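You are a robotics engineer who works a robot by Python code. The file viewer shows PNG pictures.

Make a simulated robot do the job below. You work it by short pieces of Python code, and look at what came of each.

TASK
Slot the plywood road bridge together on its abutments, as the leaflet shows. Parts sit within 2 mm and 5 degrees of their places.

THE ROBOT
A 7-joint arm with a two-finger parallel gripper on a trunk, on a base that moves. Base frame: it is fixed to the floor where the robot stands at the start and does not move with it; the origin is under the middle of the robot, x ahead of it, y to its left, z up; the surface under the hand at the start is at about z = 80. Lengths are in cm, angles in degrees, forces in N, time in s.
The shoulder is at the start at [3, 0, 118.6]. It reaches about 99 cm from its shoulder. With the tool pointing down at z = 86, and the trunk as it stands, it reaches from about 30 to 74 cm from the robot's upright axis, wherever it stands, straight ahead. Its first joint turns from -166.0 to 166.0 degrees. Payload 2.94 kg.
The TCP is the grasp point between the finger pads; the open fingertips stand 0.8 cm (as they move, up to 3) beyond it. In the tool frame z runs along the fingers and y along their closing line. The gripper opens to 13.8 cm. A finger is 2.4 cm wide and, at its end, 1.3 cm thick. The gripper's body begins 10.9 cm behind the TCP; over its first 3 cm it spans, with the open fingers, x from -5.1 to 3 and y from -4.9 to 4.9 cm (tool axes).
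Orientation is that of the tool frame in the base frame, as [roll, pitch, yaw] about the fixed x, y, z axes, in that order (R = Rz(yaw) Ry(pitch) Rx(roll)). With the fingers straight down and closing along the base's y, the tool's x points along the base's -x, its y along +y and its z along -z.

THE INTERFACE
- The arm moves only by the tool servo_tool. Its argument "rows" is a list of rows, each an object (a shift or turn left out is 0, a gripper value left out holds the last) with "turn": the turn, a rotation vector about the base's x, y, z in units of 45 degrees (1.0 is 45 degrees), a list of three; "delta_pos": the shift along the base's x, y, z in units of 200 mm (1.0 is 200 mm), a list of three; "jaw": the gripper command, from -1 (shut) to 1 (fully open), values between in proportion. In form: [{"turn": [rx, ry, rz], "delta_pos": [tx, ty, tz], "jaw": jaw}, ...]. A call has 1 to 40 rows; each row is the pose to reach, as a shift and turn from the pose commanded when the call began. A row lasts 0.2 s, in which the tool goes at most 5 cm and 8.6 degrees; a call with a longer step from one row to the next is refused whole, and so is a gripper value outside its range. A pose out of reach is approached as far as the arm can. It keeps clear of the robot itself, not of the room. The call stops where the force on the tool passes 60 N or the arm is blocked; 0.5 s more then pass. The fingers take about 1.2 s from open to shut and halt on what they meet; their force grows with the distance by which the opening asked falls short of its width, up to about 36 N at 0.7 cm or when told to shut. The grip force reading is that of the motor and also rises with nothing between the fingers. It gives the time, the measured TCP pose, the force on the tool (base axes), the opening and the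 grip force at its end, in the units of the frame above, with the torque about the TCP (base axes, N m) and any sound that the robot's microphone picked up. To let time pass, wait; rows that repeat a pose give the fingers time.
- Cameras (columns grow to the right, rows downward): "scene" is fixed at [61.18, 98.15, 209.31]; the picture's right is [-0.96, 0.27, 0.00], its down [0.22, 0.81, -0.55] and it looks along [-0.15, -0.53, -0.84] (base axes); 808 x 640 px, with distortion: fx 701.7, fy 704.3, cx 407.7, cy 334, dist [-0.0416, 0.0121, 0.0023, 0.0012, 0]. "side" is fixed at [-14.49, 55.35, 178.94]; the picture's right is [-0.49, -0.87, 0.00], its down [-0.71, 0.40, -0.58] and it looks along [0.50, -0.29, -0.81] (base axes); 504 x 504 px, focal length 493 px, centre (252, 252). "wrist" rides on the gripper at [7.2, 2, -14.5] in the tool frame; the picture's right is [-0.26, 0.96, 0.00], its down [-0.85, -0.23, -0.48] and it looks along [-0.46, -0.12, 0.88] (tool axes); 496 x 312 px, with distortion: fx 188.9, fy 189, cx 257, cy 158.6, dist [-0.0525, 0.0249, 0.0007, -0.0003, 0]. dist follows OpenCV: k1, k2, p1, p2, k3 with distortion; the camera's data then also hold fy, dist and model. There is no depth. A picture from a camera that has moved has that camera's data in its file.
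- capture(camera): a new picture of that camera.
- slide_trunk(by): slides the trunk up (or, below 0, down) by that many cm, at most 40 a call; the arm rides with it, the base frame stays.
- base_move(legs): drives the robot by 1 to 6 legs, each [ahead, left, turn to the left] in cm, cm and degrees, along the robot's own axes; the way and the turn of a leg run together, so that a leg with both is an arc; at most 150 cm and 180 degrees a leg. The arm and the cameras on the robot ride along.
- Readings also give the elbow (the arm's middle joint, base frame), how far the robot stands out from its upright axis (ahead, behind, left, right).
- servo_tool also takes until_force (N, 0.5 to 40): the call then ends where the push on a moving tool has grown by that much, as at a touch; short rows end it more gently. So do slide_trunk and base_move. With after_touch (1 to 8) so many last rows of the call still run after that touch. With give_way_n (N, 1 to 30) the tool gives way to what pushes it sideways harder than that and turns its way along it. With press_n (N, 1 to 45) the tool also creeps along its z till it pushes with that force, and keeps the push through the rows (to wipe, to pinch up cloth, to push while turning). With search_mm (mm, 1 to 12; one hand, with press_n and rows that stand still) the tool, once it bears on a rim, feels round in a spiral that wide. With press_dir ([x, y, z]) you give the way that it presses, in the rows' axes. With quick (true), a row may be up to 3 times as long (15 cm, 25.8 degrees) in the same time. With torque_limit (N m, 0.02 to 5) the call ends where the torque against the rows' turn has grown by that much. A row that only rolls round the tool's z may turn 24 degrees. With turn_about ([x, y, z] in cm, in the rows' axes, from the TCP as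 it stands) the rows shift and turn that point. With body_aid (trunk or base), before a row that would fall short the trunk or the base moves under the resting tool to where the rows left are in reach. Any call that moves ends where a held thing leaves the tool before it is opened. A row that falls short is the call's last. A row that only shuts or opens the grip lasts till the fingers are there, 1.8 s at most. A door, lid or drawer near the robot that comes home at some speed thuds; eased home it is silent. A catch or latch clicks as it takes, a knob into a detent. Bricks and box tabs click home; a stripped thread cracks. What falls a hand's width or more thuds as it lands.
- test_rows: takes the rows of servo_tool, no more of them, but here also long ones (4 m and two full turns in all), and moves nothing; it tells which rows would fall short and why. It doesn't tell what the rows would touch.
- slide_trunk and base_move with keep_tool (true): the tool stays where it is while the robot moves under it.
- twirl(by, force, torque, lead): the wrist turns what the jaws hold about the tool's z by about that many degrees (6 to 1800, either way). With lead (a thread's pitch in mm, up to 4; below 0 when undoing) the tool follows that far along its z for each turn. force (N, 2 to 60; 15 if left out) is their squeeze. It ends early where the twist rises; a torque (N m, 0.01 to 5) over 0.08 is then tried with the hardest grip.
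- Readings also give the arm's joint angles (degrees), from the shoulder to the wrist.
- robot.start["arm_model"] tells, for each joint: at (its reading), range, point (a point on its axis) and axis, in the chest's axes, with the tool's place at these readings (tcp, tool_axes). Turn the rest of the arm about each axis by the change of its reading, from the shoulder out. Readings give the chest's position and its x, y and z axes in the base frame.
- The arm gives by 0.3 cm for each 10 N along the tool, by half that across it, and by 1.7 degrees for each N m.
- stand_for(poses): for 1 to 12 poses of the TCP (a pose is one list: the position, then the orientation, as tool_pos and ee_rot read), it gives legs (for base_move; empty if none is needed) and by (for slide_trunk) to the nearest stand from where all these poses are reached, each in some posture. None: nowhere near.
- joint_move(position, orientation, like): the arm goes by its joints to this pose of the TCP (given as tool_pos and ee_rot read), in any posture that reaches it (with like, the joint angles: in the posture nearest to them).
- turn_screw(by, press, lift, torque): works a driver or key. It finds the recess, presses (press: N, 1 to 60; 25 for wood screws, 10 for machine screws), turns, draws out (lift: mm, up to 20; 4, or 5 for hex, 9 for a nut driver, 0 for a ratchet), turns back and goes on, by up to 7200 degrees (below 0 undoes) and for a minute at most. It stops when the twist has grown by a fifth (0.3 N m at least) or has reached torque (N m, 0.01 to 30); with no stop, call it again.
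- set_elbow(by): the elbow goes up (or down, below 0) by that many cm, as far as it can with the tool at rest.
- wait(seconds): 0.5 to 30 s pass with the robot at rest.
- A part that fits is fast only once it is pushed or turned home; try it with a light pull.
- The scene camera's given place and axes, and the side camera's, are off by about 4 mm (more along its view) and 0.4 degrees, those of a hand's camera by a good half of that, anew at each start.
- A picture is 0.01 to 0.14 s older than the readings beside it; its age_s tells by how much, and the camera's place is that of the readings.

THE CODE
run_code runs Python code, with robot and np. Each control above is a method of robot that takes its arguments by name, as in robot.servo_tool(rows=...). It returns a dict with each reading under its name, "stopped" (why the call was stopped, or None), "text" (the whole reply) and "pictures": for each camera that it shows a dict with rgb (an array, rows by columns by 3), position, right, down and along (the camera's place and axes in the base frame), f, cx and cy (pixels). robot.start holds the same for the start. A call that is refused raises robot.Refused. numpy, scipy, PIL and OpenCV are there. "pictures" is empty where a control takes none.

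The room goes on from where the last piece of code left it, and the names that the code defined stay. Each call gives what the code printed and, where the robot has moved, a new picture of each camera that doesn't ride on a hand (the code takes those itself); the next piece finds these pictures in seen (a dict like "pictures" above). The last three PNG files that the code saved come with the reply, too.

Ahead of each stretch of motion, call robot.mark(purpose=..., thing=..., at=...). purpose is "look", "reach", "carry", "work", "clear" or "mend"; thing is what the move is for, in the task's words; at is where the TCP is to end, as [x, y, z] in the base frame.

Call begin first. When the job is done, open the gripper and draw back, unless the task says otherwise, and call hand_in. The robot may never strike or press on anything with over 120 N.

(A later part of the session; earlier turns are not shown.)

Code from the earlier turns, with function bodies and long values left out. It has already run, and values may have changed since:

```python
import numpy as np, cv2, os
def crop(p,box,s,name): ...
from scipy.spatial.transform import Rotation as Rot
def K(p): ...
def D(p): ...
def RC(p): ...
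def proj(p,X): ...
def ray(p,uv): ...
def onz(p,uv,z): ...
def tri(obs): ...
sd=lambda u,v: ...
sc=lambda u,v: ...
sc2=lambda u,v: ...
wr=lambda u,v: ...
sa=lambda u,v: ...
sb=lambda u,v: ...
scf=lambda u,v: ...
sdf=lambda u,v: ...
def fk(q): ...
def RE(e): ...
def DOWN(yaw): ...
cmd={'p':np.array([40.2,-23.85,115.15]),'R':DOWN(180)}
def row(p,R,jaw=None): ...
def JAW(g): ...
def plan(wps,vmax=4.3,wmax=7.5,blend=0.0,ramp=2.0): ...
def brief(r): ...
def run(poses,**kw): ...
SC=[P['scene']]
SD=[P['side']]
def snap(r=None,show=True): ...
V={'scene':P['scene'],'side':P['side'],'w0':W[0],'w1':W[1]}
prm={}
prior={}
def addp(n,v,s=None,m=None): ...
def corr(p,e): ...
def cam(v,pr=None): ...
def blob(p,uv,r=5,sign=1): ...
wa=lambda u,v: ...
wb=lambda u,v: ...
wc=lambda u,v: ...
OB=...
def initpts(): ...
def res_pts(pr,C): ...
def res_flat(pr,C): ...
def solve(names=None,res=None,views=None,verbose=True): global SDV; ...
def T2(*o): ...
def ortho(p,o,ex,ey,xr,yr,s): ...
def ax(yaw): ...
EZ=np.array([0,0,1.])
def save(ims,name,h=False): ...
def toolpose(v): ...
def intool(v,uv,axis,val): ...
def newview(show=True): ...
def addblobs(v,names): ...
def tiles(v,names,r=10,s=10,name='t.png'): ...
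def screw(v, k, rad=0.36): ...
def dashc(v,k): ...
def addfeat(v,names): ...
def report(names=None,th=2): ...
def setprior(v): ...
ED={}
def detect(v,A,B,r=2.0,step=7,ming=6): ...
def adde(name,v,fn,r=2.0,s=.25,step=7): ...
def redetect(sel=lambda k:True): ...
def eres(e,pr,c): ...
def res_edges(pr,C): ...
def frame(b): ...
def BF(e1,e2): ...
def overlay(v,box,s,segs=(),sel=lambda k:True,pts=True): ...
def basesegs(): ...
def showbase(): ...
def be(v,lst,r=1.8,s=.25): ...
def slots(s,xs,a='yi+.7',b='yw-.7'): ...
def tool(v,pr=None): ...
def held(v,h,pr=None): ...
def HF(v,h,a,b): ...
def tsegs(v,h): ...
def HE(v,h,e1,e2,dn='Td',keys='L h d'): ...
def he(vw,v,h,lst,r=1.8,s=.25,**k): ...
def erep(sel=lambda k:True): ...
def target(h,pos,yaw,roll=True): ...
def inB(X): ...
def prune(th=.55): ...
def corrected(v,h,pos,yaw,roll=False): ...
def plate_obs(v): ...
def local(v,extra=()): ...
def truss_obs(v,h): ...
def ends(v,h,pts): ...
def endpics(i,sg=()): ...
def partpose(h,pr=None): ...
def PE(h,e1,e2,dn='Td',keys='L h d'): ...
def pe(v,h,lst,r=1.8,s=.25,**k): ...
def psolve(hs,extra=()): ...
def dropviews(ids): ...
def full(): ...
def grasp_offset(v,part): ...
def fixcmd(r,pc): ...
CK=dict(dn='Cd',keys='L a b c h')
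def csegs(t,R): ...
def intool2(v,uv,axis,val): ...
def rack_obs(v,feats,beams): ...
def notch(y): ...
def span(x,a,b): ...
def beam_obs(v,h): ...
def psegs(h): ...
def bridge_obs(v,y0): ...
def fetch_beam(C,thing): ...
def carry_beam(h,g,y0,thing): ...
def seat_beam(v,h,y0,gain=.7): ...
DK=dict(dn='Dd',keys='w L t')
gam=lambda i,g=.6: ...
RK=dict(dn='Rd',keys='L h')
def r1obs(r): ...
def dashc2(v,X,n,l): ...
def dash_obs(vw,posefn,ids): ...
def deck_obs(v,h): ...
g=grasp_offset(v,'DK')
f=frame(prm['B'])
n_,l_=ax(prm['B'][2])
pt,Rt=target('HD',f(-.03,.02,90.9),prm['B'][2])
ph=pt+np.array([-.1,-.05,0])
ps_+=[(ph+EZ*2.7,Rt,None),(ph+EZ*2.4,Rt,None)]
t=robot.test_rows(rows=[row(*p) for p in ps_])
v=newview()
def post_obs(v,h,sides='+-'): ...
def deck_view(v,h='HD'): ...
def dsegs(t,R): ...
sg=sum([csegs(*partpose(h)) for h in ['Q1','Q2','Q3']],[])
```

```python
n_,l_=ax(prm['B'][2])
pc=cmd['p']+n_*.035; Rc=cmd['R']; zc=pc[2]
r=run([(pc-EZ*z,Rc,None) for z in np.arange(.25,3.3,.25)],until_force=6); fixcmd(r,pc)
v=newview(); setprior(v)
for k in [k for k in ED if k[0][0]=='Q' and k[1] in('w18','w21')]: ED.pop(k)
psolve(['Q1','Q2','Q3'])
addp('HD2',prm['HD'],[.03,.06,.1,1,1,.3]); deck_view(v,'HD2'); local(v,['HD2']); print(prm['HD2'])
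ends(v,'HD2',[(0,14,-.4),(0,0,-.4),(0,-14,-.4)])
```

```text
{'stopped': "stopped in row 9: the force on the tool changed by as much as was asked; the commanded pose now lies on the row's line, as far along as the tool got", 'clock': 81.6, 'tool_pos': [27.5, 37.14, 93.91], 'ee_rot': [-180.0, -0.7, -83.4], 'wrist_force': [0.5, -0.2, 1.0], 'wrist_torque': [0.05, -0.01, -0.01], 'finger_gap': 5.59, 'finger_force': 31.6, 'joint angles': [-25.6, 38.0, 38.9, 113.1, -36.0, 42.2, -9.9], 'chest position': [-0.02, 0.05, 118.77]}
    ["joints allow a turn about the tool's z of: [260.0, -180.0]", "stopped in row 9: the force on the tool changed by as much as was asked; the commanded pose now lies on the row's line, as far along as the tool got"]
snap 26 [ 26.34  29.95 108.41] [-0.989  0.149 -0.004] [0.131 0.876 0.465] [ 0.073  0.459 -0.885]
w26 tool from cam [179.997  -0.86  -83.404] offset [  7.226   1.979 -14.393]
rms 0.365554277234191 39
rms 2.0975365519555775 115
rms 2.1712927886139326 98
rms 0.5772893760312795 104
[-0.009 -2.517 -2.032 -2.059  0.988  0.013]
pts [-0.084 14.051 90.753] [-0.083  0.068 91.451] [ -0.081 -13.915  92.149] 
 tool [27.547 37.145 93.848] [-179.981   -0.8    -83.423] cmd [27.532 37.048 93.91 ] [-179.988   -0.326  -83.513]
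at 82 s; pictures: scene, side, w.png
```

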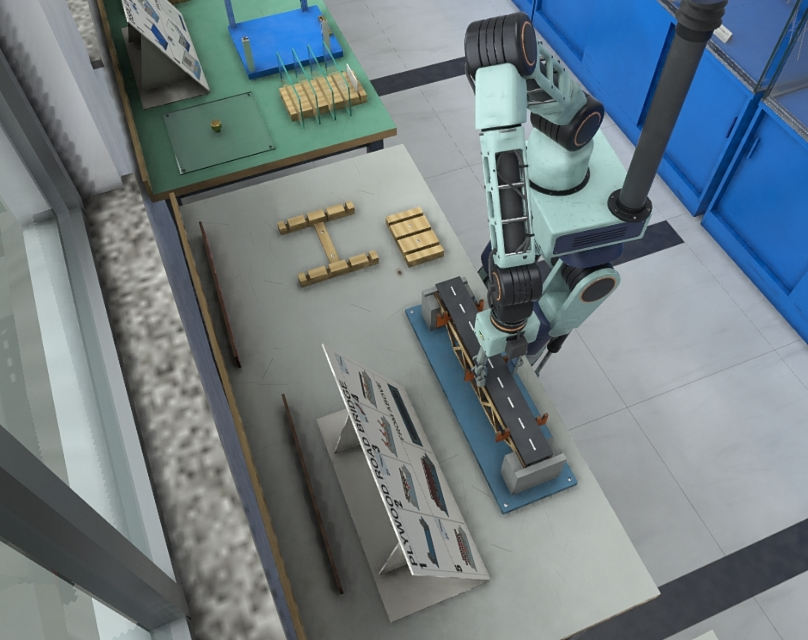

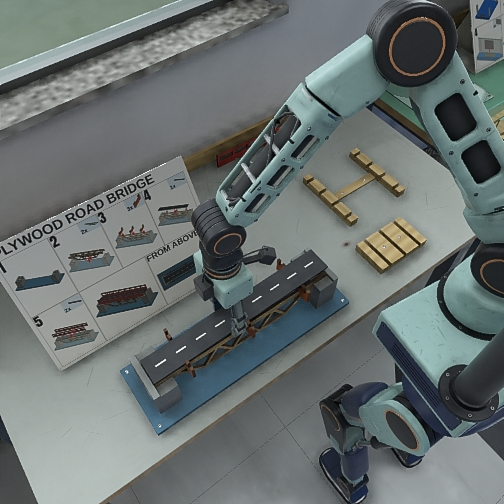

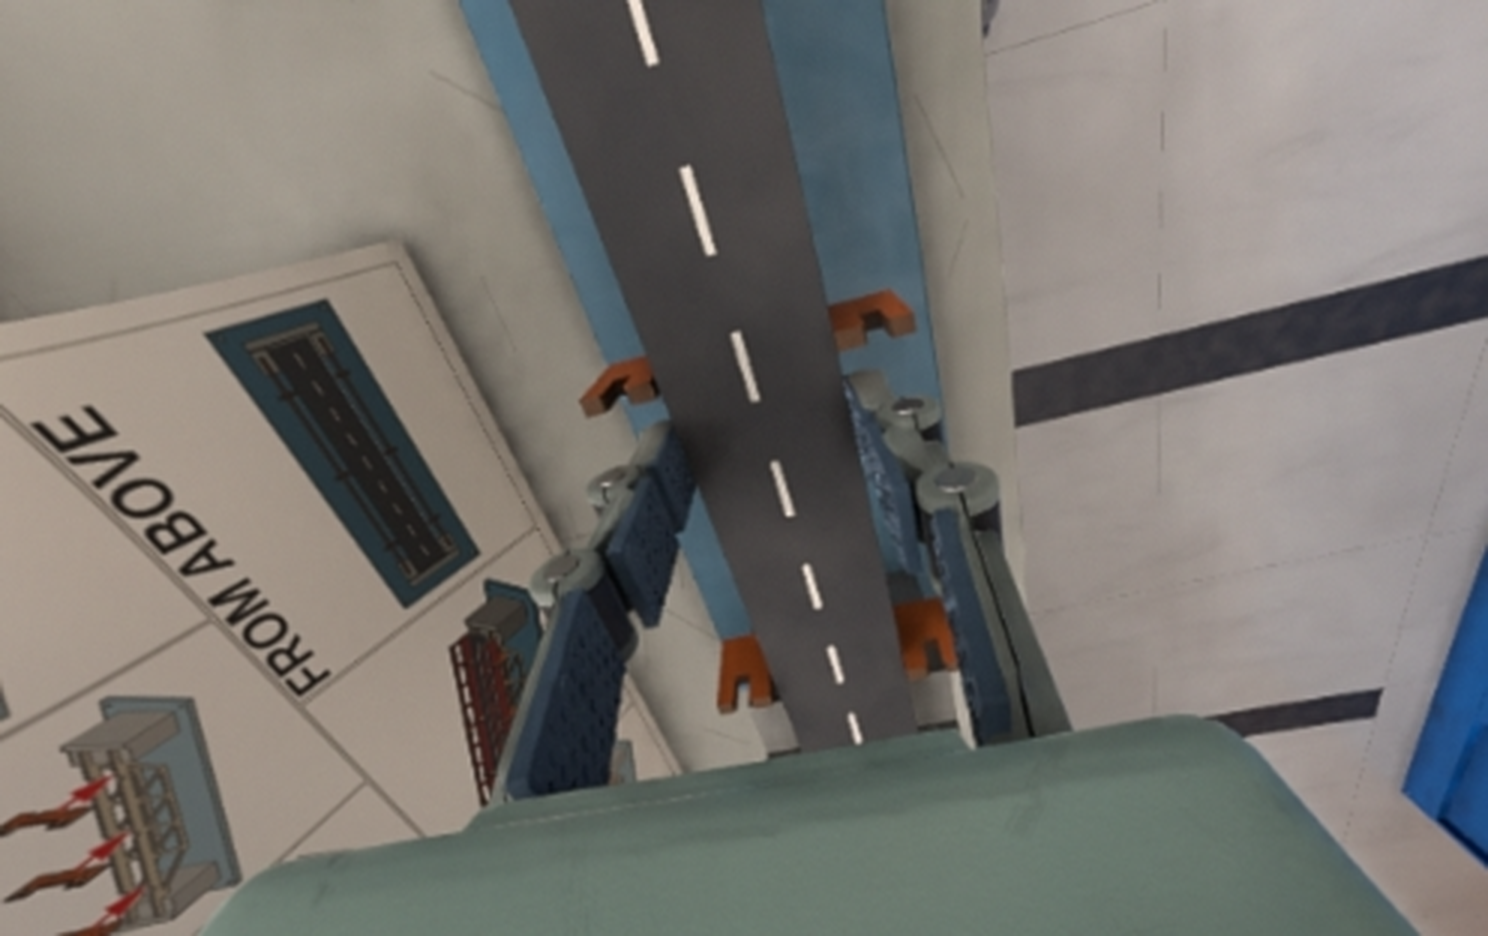

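```python
prior['HD2']=(prm['HD2'].copy(),np.array([.03,.06,.2,2,2,.3]))
for it in range(2):
    prune_=prune; prune=lambda *a:None
    deck_view('w26','HD2'); prune=prune_
    he('side26','w26','HD2',[('w,-20.5,0','w,-15,0'),('w,5,0','w,12,0'),('2.3,-L,0','-2.3,-L,0')],1.5,**DK)
    he('scene26','w26','HD2',[('-w,5,0','-w,12,0'),('-w,-20.5,0','-w,-18,0'),('2.3,-L,0','-2.3,-L,0')],1.5,**DK)
    local('w26',['HD2'])
print(prm['HD2'],SDV['HD2'])
ends('w26','HD2',[(0,14,-.4),(0,0,-.4),(0,-14,-.4),(2.8,-14,-.4),(-2.8,-14,-.4)])
for k in ['Q1','Q2','Q3']: print(k,inB(prm[k][:3]),prm[k][3:])
erep(lambda k:k[1][-2:]=='26')
sg=sum([csegs(*partpose(h)) for h in ['Q1','Q2','Q3']],[])+dsegs(*held('w26','HD2'))
save([overlay('w26',(185,80,335,250),8,sg)],'a.png')
save([np.concatenate([overlay('scene26',(425,275,495,335),11,s_,pts=False),overlay('side26',(266,245,336,305),11,s_,pts=False)],1) for s_ in [(),sg]],'b.png')
```

```text
rms 0.5476506909433768 115
rms 0.5476506907782853 115
rms 0.546722257597419 140
rms 0.5569702615955575 134
rms 0.5569702615881835 134
rms 0.5447466401732772 140
[-0.009 -2.514 -2.036 -2.006  0.725  0.002] [0.005 0.008 0.017 0.066 0.566 0.033]
pts [-0.079 14.055 90.762] [-0.079  0.071 91.446] [ -0.078 -13.912  92.13 ] [  2.722 -13.913  92.095] [ -2.878 -13.91   92.164] 
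 tool [27.548 37.145 93.846] [-179.984   -0.794  -83.411] cmd [27.532 37.048 93.91 ] [-179.988   -0.326  -83.513]
Q1 [-0.005 14.054 90.529] [  0.008   0.1   -82.851]
Q2 [-0.01   0.027 90.516] [  0.005   0.114 -83.364]
Q3 [  0.025 -13.987  90.51 ] [  0.001  -0.046 -83.189]
('HD2:w,-8,0|w,-1.5,0', 'w26') 13 0.15 0.04
('HD2:-w,-8,0|-w,-1.5,0', 'w26') 13 0.01 0.08
('HD2:w,5,0|w,12,0', 'w26') 7 -0.05 0.41
('HD2:-w,6,0|-w,12,0', 'w26') 6 -0.14 0.13
('Q2:.3,+L,-2|.3,+L,1.2', 'w26') 2 -0.06 0.03
('Q2:.2,+L,h|-.2,+L,h', 'w26') 1 -0.18 0.0
('Q2:-.3,+(L-.1),h|-.3,+(c+.1),h', 'w26') 1 -0.1 0.0
('Q2:.3,+(L-.2),-2.4|.3,+(L-1),-2.4', 'w26') 1 -0.02 0.0
('Q2:.3,-L,-2|.3,-L,1.2', 'w26') 1 -0.07 0.0
('Q2:.2,-L,h|-.2,-L,h', 'w26') 1 -0.09 0.0
('Q2:-.3,-(L-.1),h|-.3,-(c+.1),h', 'w26') 1 -0.12 0.0
('Q2:.3,-(L-.2),-2.4|.3,-(L-1),-2.4', 'w26') 1 -0.08 0.0
('Q1:.3,+L,-2|.3,+L,1.2', 'w26') 3 0.1 0.09
('Q1:.2,+L,h|-.2,+L,h', 'w26') 1 0.01 0.0
('Q1:-.3,+(L-.1),h|-.3,+(c+.1),h', 'w26') 1 -0.36 0.0
('Q1:.3,+(L-.2),-2.4|.3,+(L-1),-2.4', 'w26') 1 0.04 0.0
('Q1:.3,-c+.06,.3|.3,-c+.01,1.2', 'w26') 1 -0.69 0.0
('Q1:.3,-b-.06,.3|.3,-b-.01,1.2', 'w26') 1 0.1 0.0
('B:pw,-8,pz|pw,1,pz', 'w26') 10 0.02 0.11
('B:-pw,-7,pz|-pw,1,pz', 'w26') 9 0.03 0.13
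('HD2:w,-20.5,0|w,-15,0', 'side26') 3 0.03 0.07
('HD2:w,5,0|w,12,0', 'side26') 4 -0.18 0.17
('HD2:2.3,-L,0|-2.3,-L,0', 'side26') 3 -0.2 0.02
('HD2:-w,5,0|-w,12,0', 'scene26') 5 -0.08 0.06
('HD2:-w,-20.5,0|-w,-18,0', 'scene26') 1 -0.18 0.0
('HD2:2.3,-L,0|-2.3,-L,0', 'scene26') 3 -0.06 0.06
at 82 s; pictures: a.png, b.png
```

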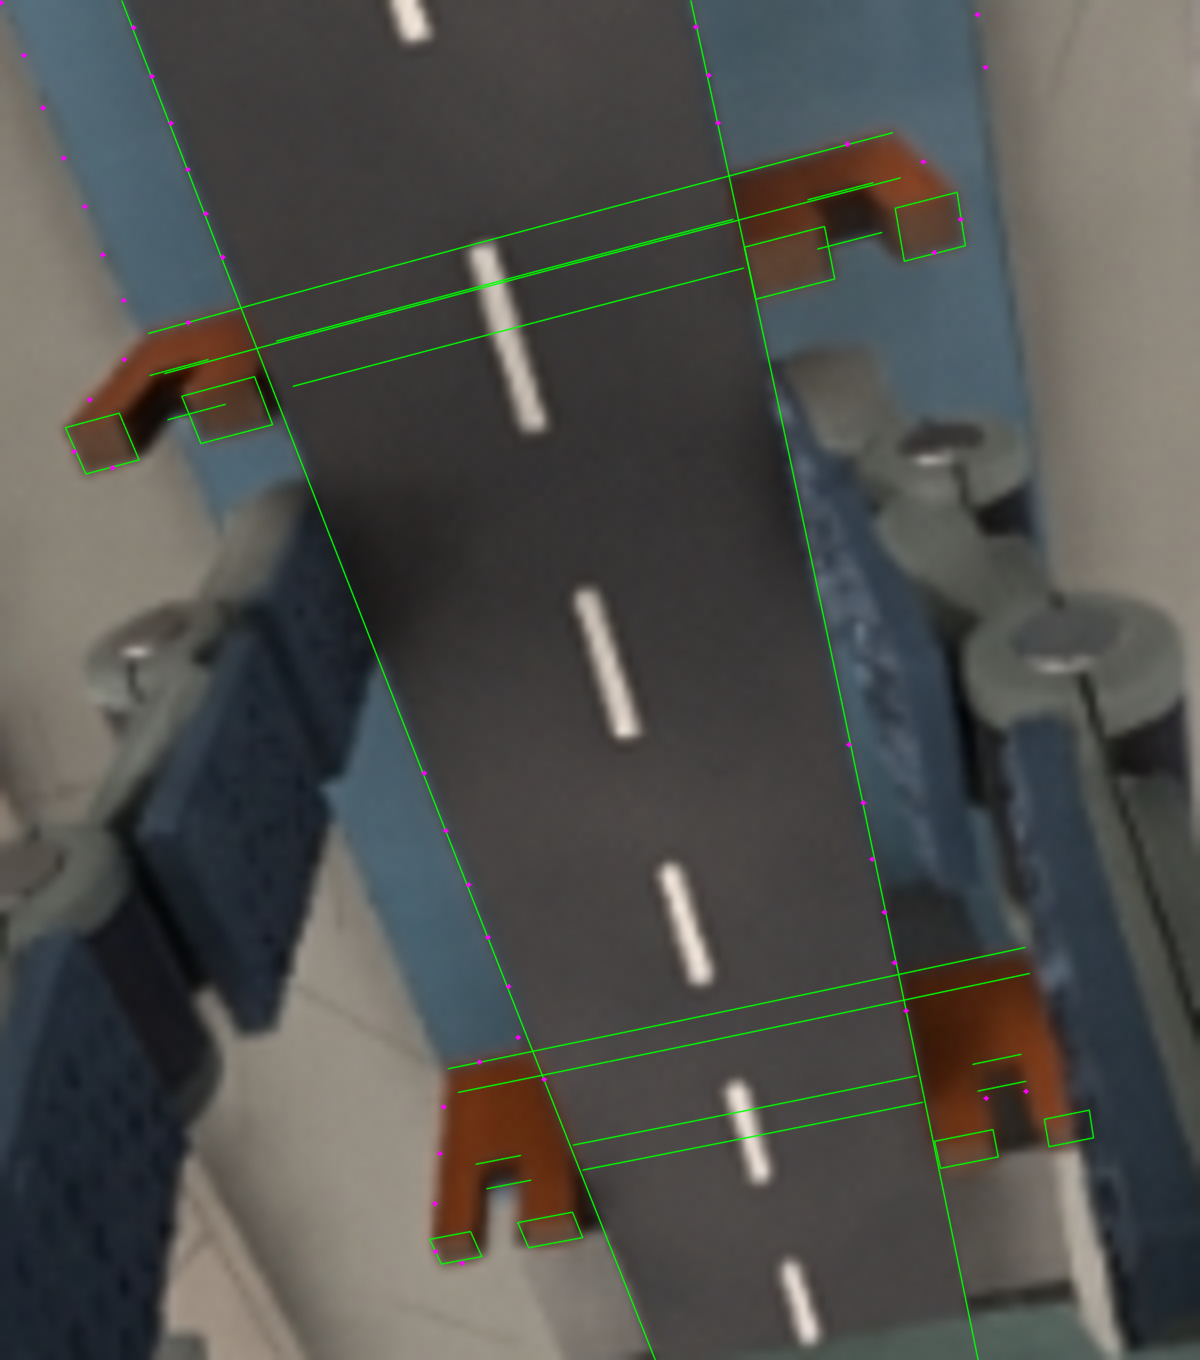

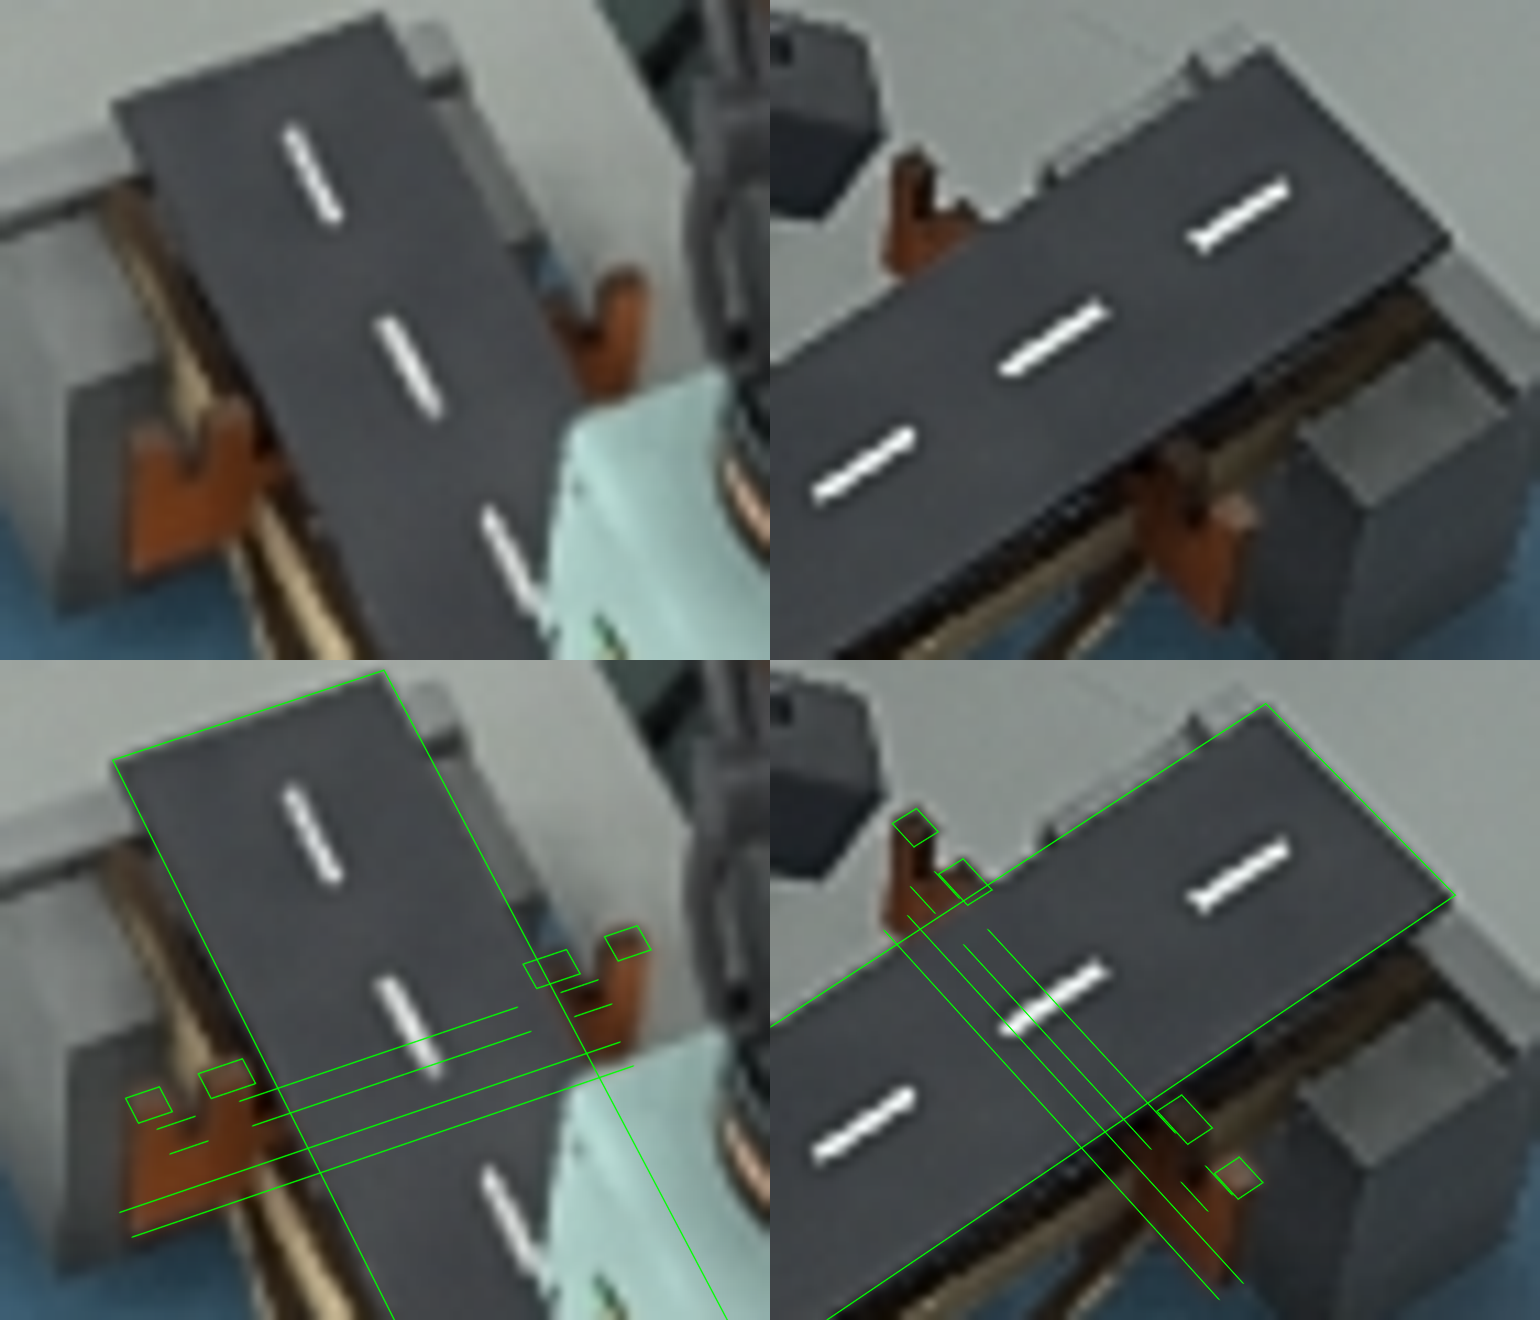

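```python
robot.mark(purpose='mend',thing='deck',at=[27.63,37.05,93.3])
t26,R26=held('w26','HD2'); piv=t26+R26@[0,14,-.4]; d0=tool('w26')[0]-piv
p0=cmd['p'].copy(); R0=cmd['R']
def dpose(a,dx=.11,dz=0,dy=-.03,yaw=.08):
    Q=Rot.from_rotvec(n_*a,degrees=True)
    return (p0+Q.apply(d0)-d0+n_*dx+l_*dy+EZ*dz,Rot.from_euler('z',yaw,degrees=True)*Q*R0,None)
r=run([dpose(0,dz=.1),dpose(.3,dz=.1),dpose(.7,dz=.1),dpose(1.1,dz=.1),dpose(1.5,dz=.1)],until_force=3)
v=newview(); setprior(v)
def deck_fit(v,h,h0):
    global prune
    addp(h,prm[h0],[.03,.06,.2,2,2,.3])
    for it in range(2):
        i=int(v[1:]); V[f'scene{i}']=SC[i];V[f'side{i}']=SD[i]
        deck_obs(v,h); post_obs(v,'Q2'); post_obs(v,'Q1','+')
        be(v,[('pw,-8,pz','pw,1,pz'),('-pw,-7,pz','-pw,1,pz')],1.5)
        dash_obs(f'side{i}',lambda pr:held(v,h,pr),[0,1,2,6,7,8]); dash_obs(f'scene{i}',lambda pr:held(v,h,pr),[0,1,5,6,7,8])
        local(v,[h])
    print(prm[h]); ends(v,h,[(0,14,-.4),(0,0,-.4),(0,-14,-.4)])
deck_fit(v,'HD3','HD2')
```

```text
{'stopped': None, 'clock': 83.0, 'tool_pos': [27.65, 36.94, 93.76], 'ee_rot': [179.9, 1.1, -83.2], 'wrist_force': [-0.4, -0.3, -0.8], 'wrist_torque': [0.0, -0.02, -0.02], 'finger_gap': 5.59, 'finger_force': 31.1, 'joint angles': [-23.8, 37.6, 39.4, 114.7, -36.0, 39.5, -10.8], 'chest position': [-0.03, 0.06, 118.78]}
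    ["joints allow a turn about the tool's z of: [260.0, -180.0]"]
snap 27 [ 26.58  29.37 108.13] [-0.989  0.149  0.007] [0.133 0.86  0.493] [ 0.067  0.489 -0.87 ]
w27 tool from cam [179.852   1.102 -83.378] offset [  7.118   1.973 -14.505]
rms 0.523406199170627 121
rms 0.5644307768898047 121
[-0.008 -2.506 -2.026 -2.491  0.97   0.009]
pts [-0.059 13.974 90.897] [-0.024 -0.022 91.232] [  0.01  -14.017  91.567] 
 tool [27.624 36.974 93.707] [179.872   1.118 -83.292] cmd [27.653 36.954 93.71 ] [-179.991    1.174  -83.433]
at 83 s; pictures: scene, side, w.png
```

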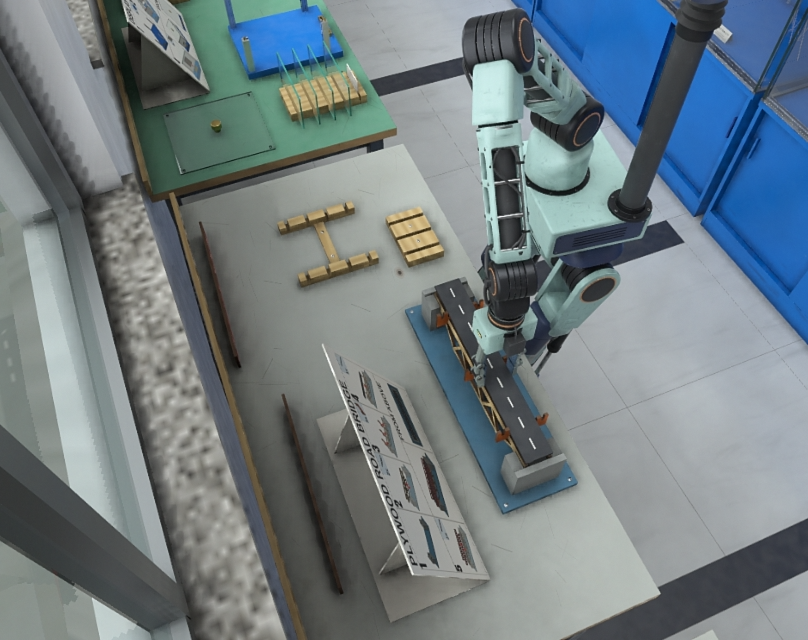

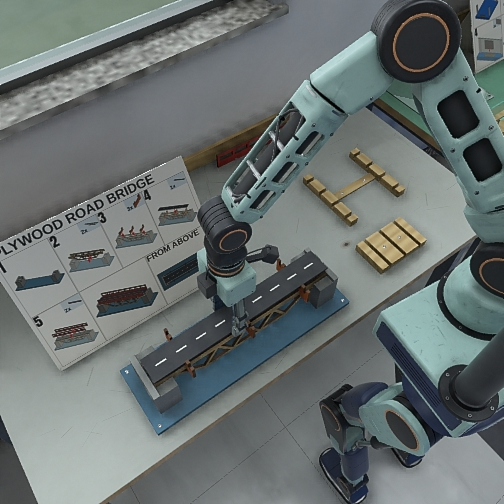

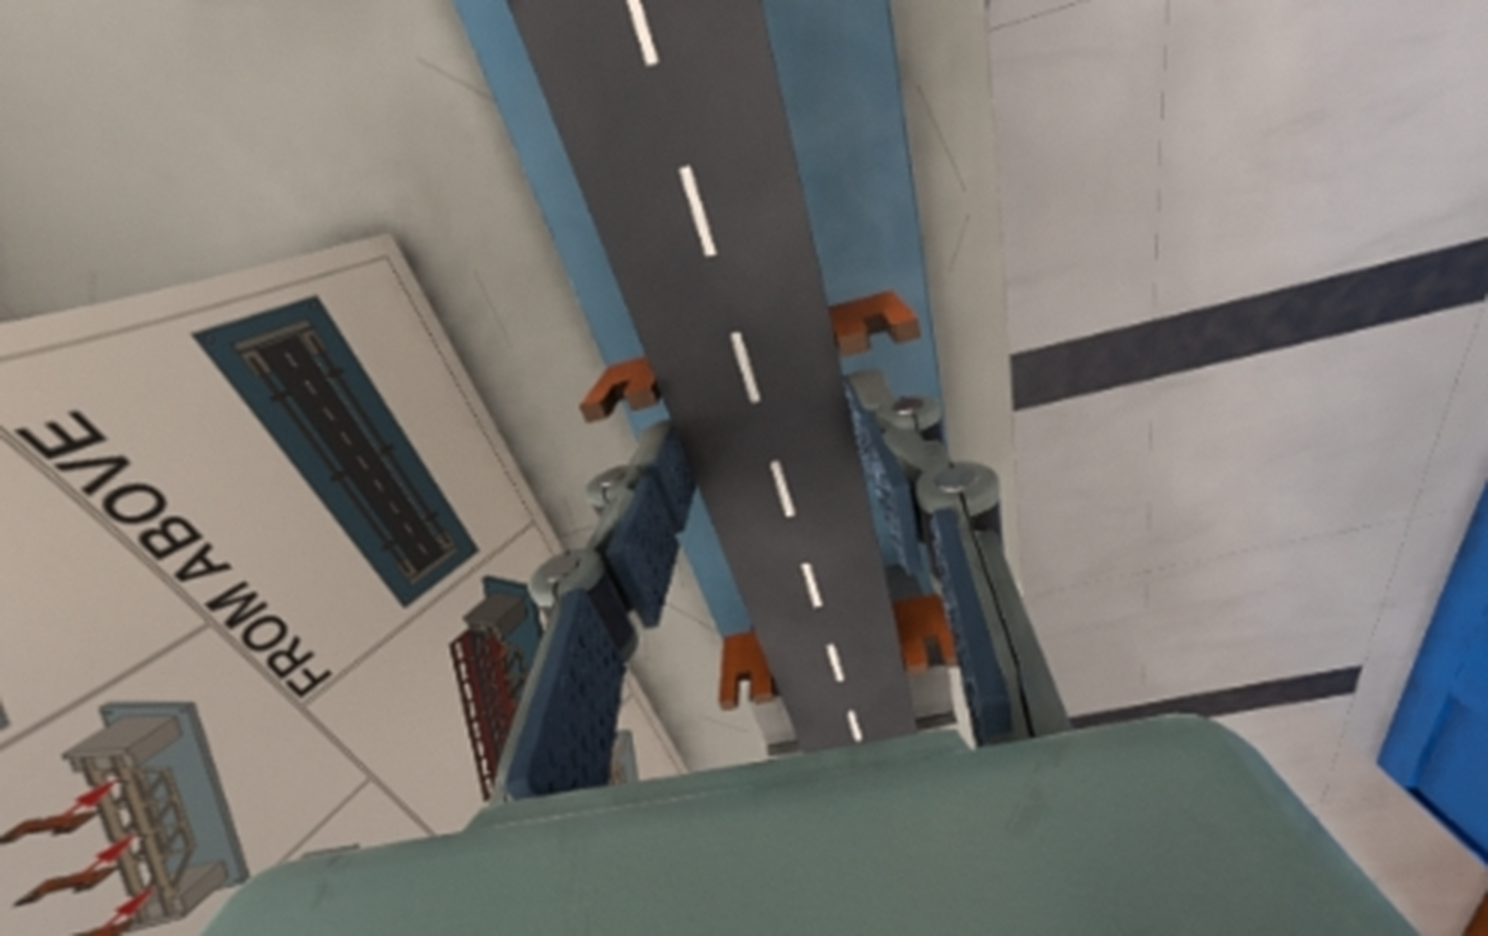

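```python
robot.mark(purpose='carry',thing='deck',at=[27.63,36.95,93.1])
r=run([dpose(1.95,dz=.08,dy=-.01),dpose(2.4,dz=.04,dy=0),dpose(2.85,dz=0,dy=0)]+[dpose(2.85,dz=-z,dy=0) for z in [.2,.4,.6,.8,1.0]],until_force=8)
if r['stopped']: cmd['p']=np.r_[dpose(2.85,dy=0)[0][:2],r['tool_pos'][2]]
v=newview(); setprior(v)
deck_fit(v,'HD4','HD3')
endpics(28)
```

```text
{'stopped': "stopped in row 6: the force on the tool changed by as much as was asked; the commanded pose now lies on the row's line, as far along as the tool got", 'clock': 84.8, 'tool_pos': [27.73, 37.04, 93.2], 'ee_rot': [-179.8, 2.6, -83.4], 'wrist_force': [0.6, -0.8, 0.9], 'wrist_torque': [0.03, -0.05, 0.0], 'finger_gap': 5.59, 'finger_force': 31.5, 'joint angles': [-23.4, 37.4, 39.1, 115.9, -36.6, 36.9, -10.6], 'chest position': [-0.02, 0.04, 118.77]}
    ["joints allow a turn about the tool's z of: [260.0, -180.0]", "stopped in row 6: the force on the tool changed by as much as was asked; the commanded pose now lies on the row's line, as far along as the tool got"]
snap 28 [ 26.62  28.94 107.53] [-0.989  0.148  0.009] [0.132 0.848 0.513] [ 0.068  0.509 -0.858]
w28 tool from cam [-179.897    2.427  -83.348] offset [  7.303   2.015 -14.656]
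rms 0.6671587767984599 121
rms 0.6670507650656231 122
[-0.005 -2.506 -2.016 -2.533  1.325 -0.003]
pts [ 0.005 13.984 90.727] [ 0.033 -0.016 90.737] [  0.061 -14.016  90.747] 
 tool [27.676 36.926 93.26 ] [-179.838    2.492  -83.303] cmd [27.657 36.922 93.2  ] [-179.993    2.524  -83.433]
at 85 s; pictures: scene, side, w.png, c.png
```

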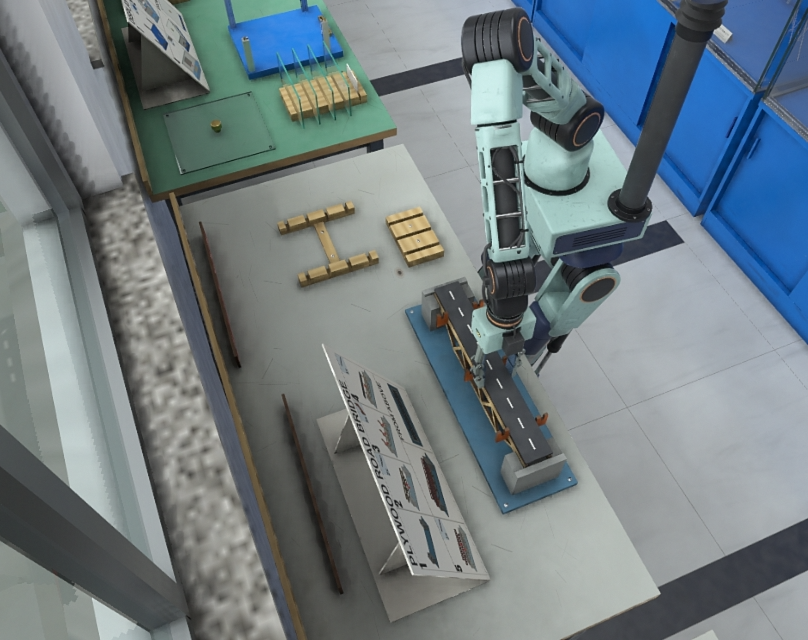

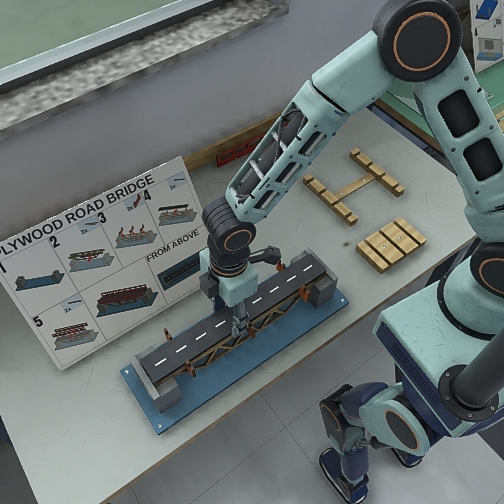

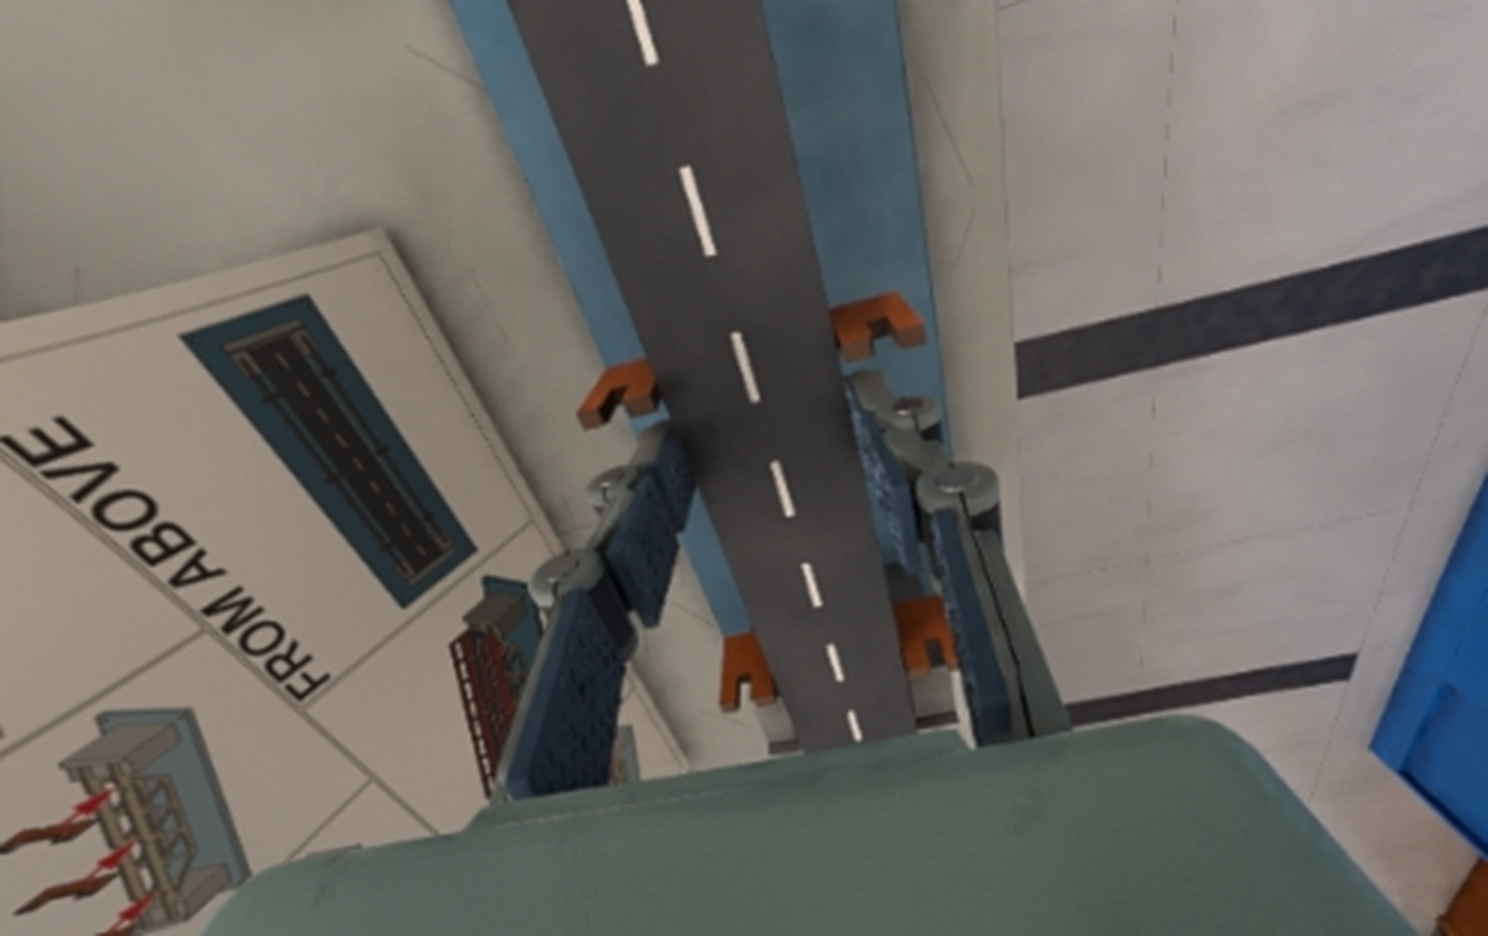

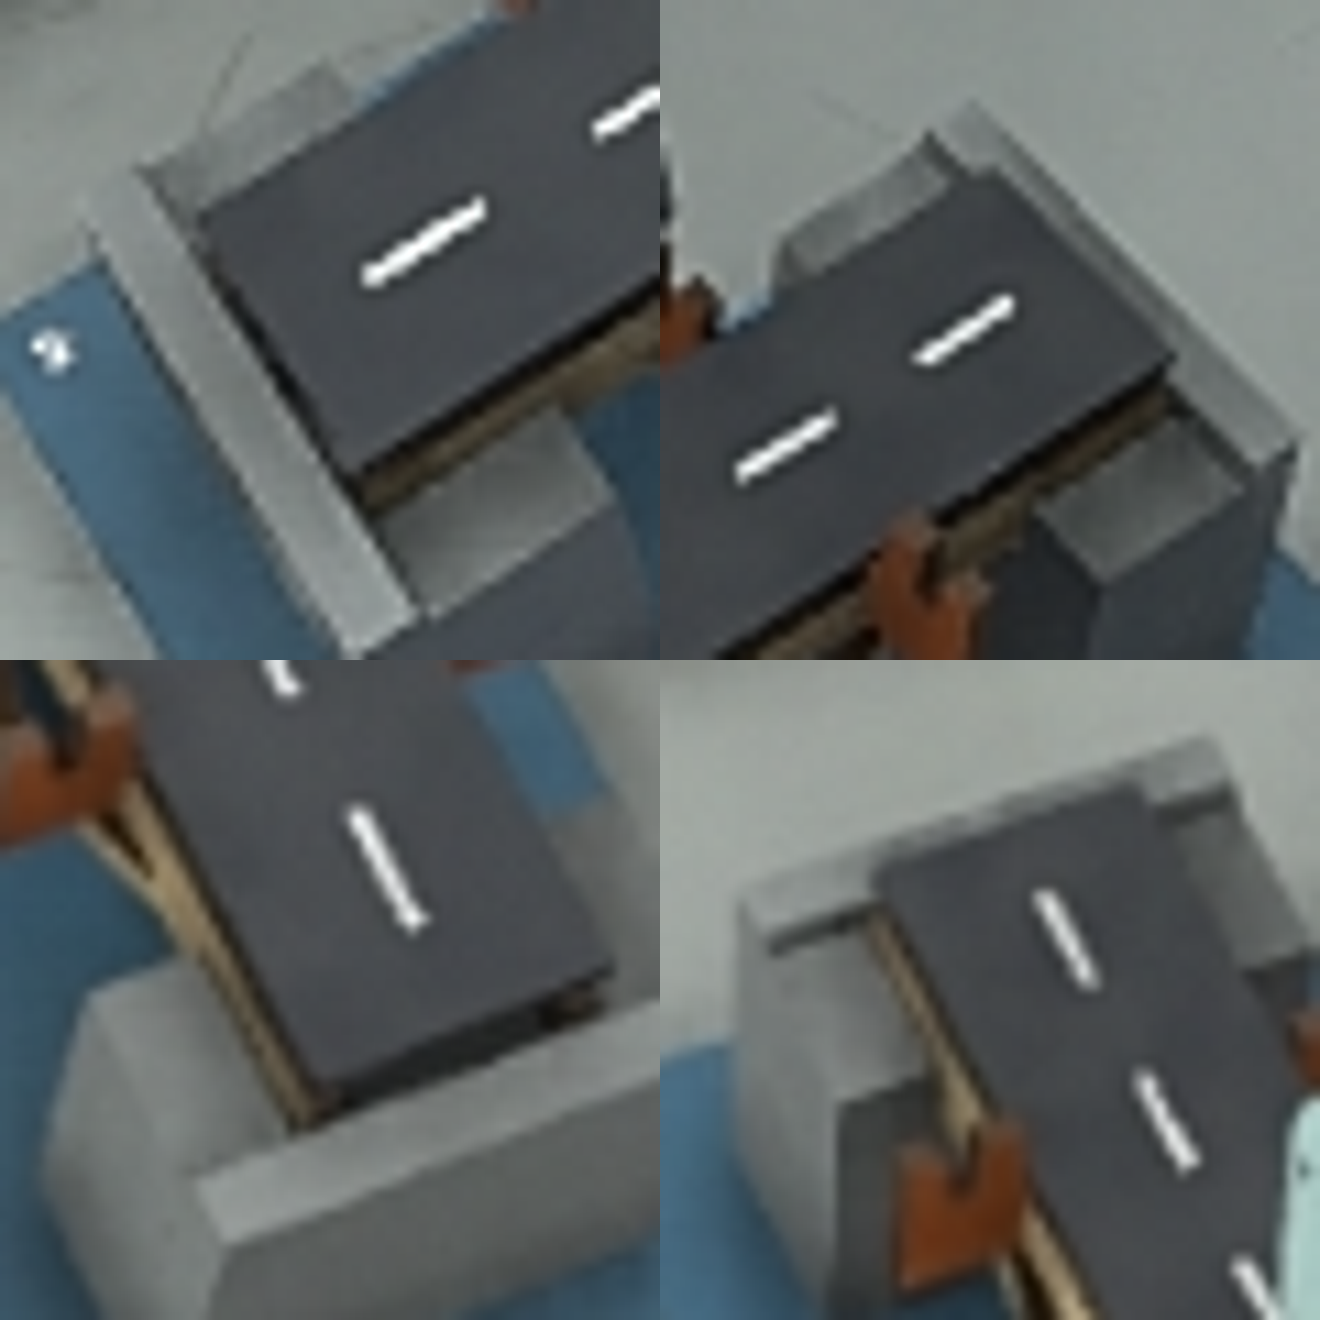

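```python
def clearview(i):
    dropviews([i]); OB[:]=[o for o in OB if o[1] not in (f'w{i}',f'side{i}',f'scene{i}')]
for i in (26,27,28): clearview(i)
for k in ['HD2','HD3','HD4']: prm.pop(k);prior.pop(k)
# lines along the table: cross-section coordinates (n, z) in the bridge frame
def sect(v,uv):
    p=cam(v); d=ray(p,uv); o=inB(p['position']); return np.array([o[0],o[2]]),np.array([d@n_,d[2]])
def xsect(*obs):
    A=np.zeros((2,2));b=np.zeros(2)
    for v,uv in obs:
        o,d=sect(v,np.array(uv,float)); d/=np.linalg.norm(d); M=np.eye(2)-np.outer(d,d);A+=M;b+=M@o
    return np.linalg.solve(A,b)
print('R1',inB(prm['R1'][:3]),'R2',inB(prm['R2'][:3]),'leaf',inB(prm['leaf top -y']))
crop(V['side'],(140,0,400,190),5,'a.png'); crop(V['scene'],(60,130,260,400),5,'b.png'); crop(gam(V['w23']['rgb'],.8),(0,0,250,312),4,'c.png')
```

```text
R1 [ 45.398 -44.796  84.581] R2 [40.002  7.414 84.4  ] leaf [ 30.227  -6.848 106.632]
at 85 s; pictures: a.png, b.png, c.png
```

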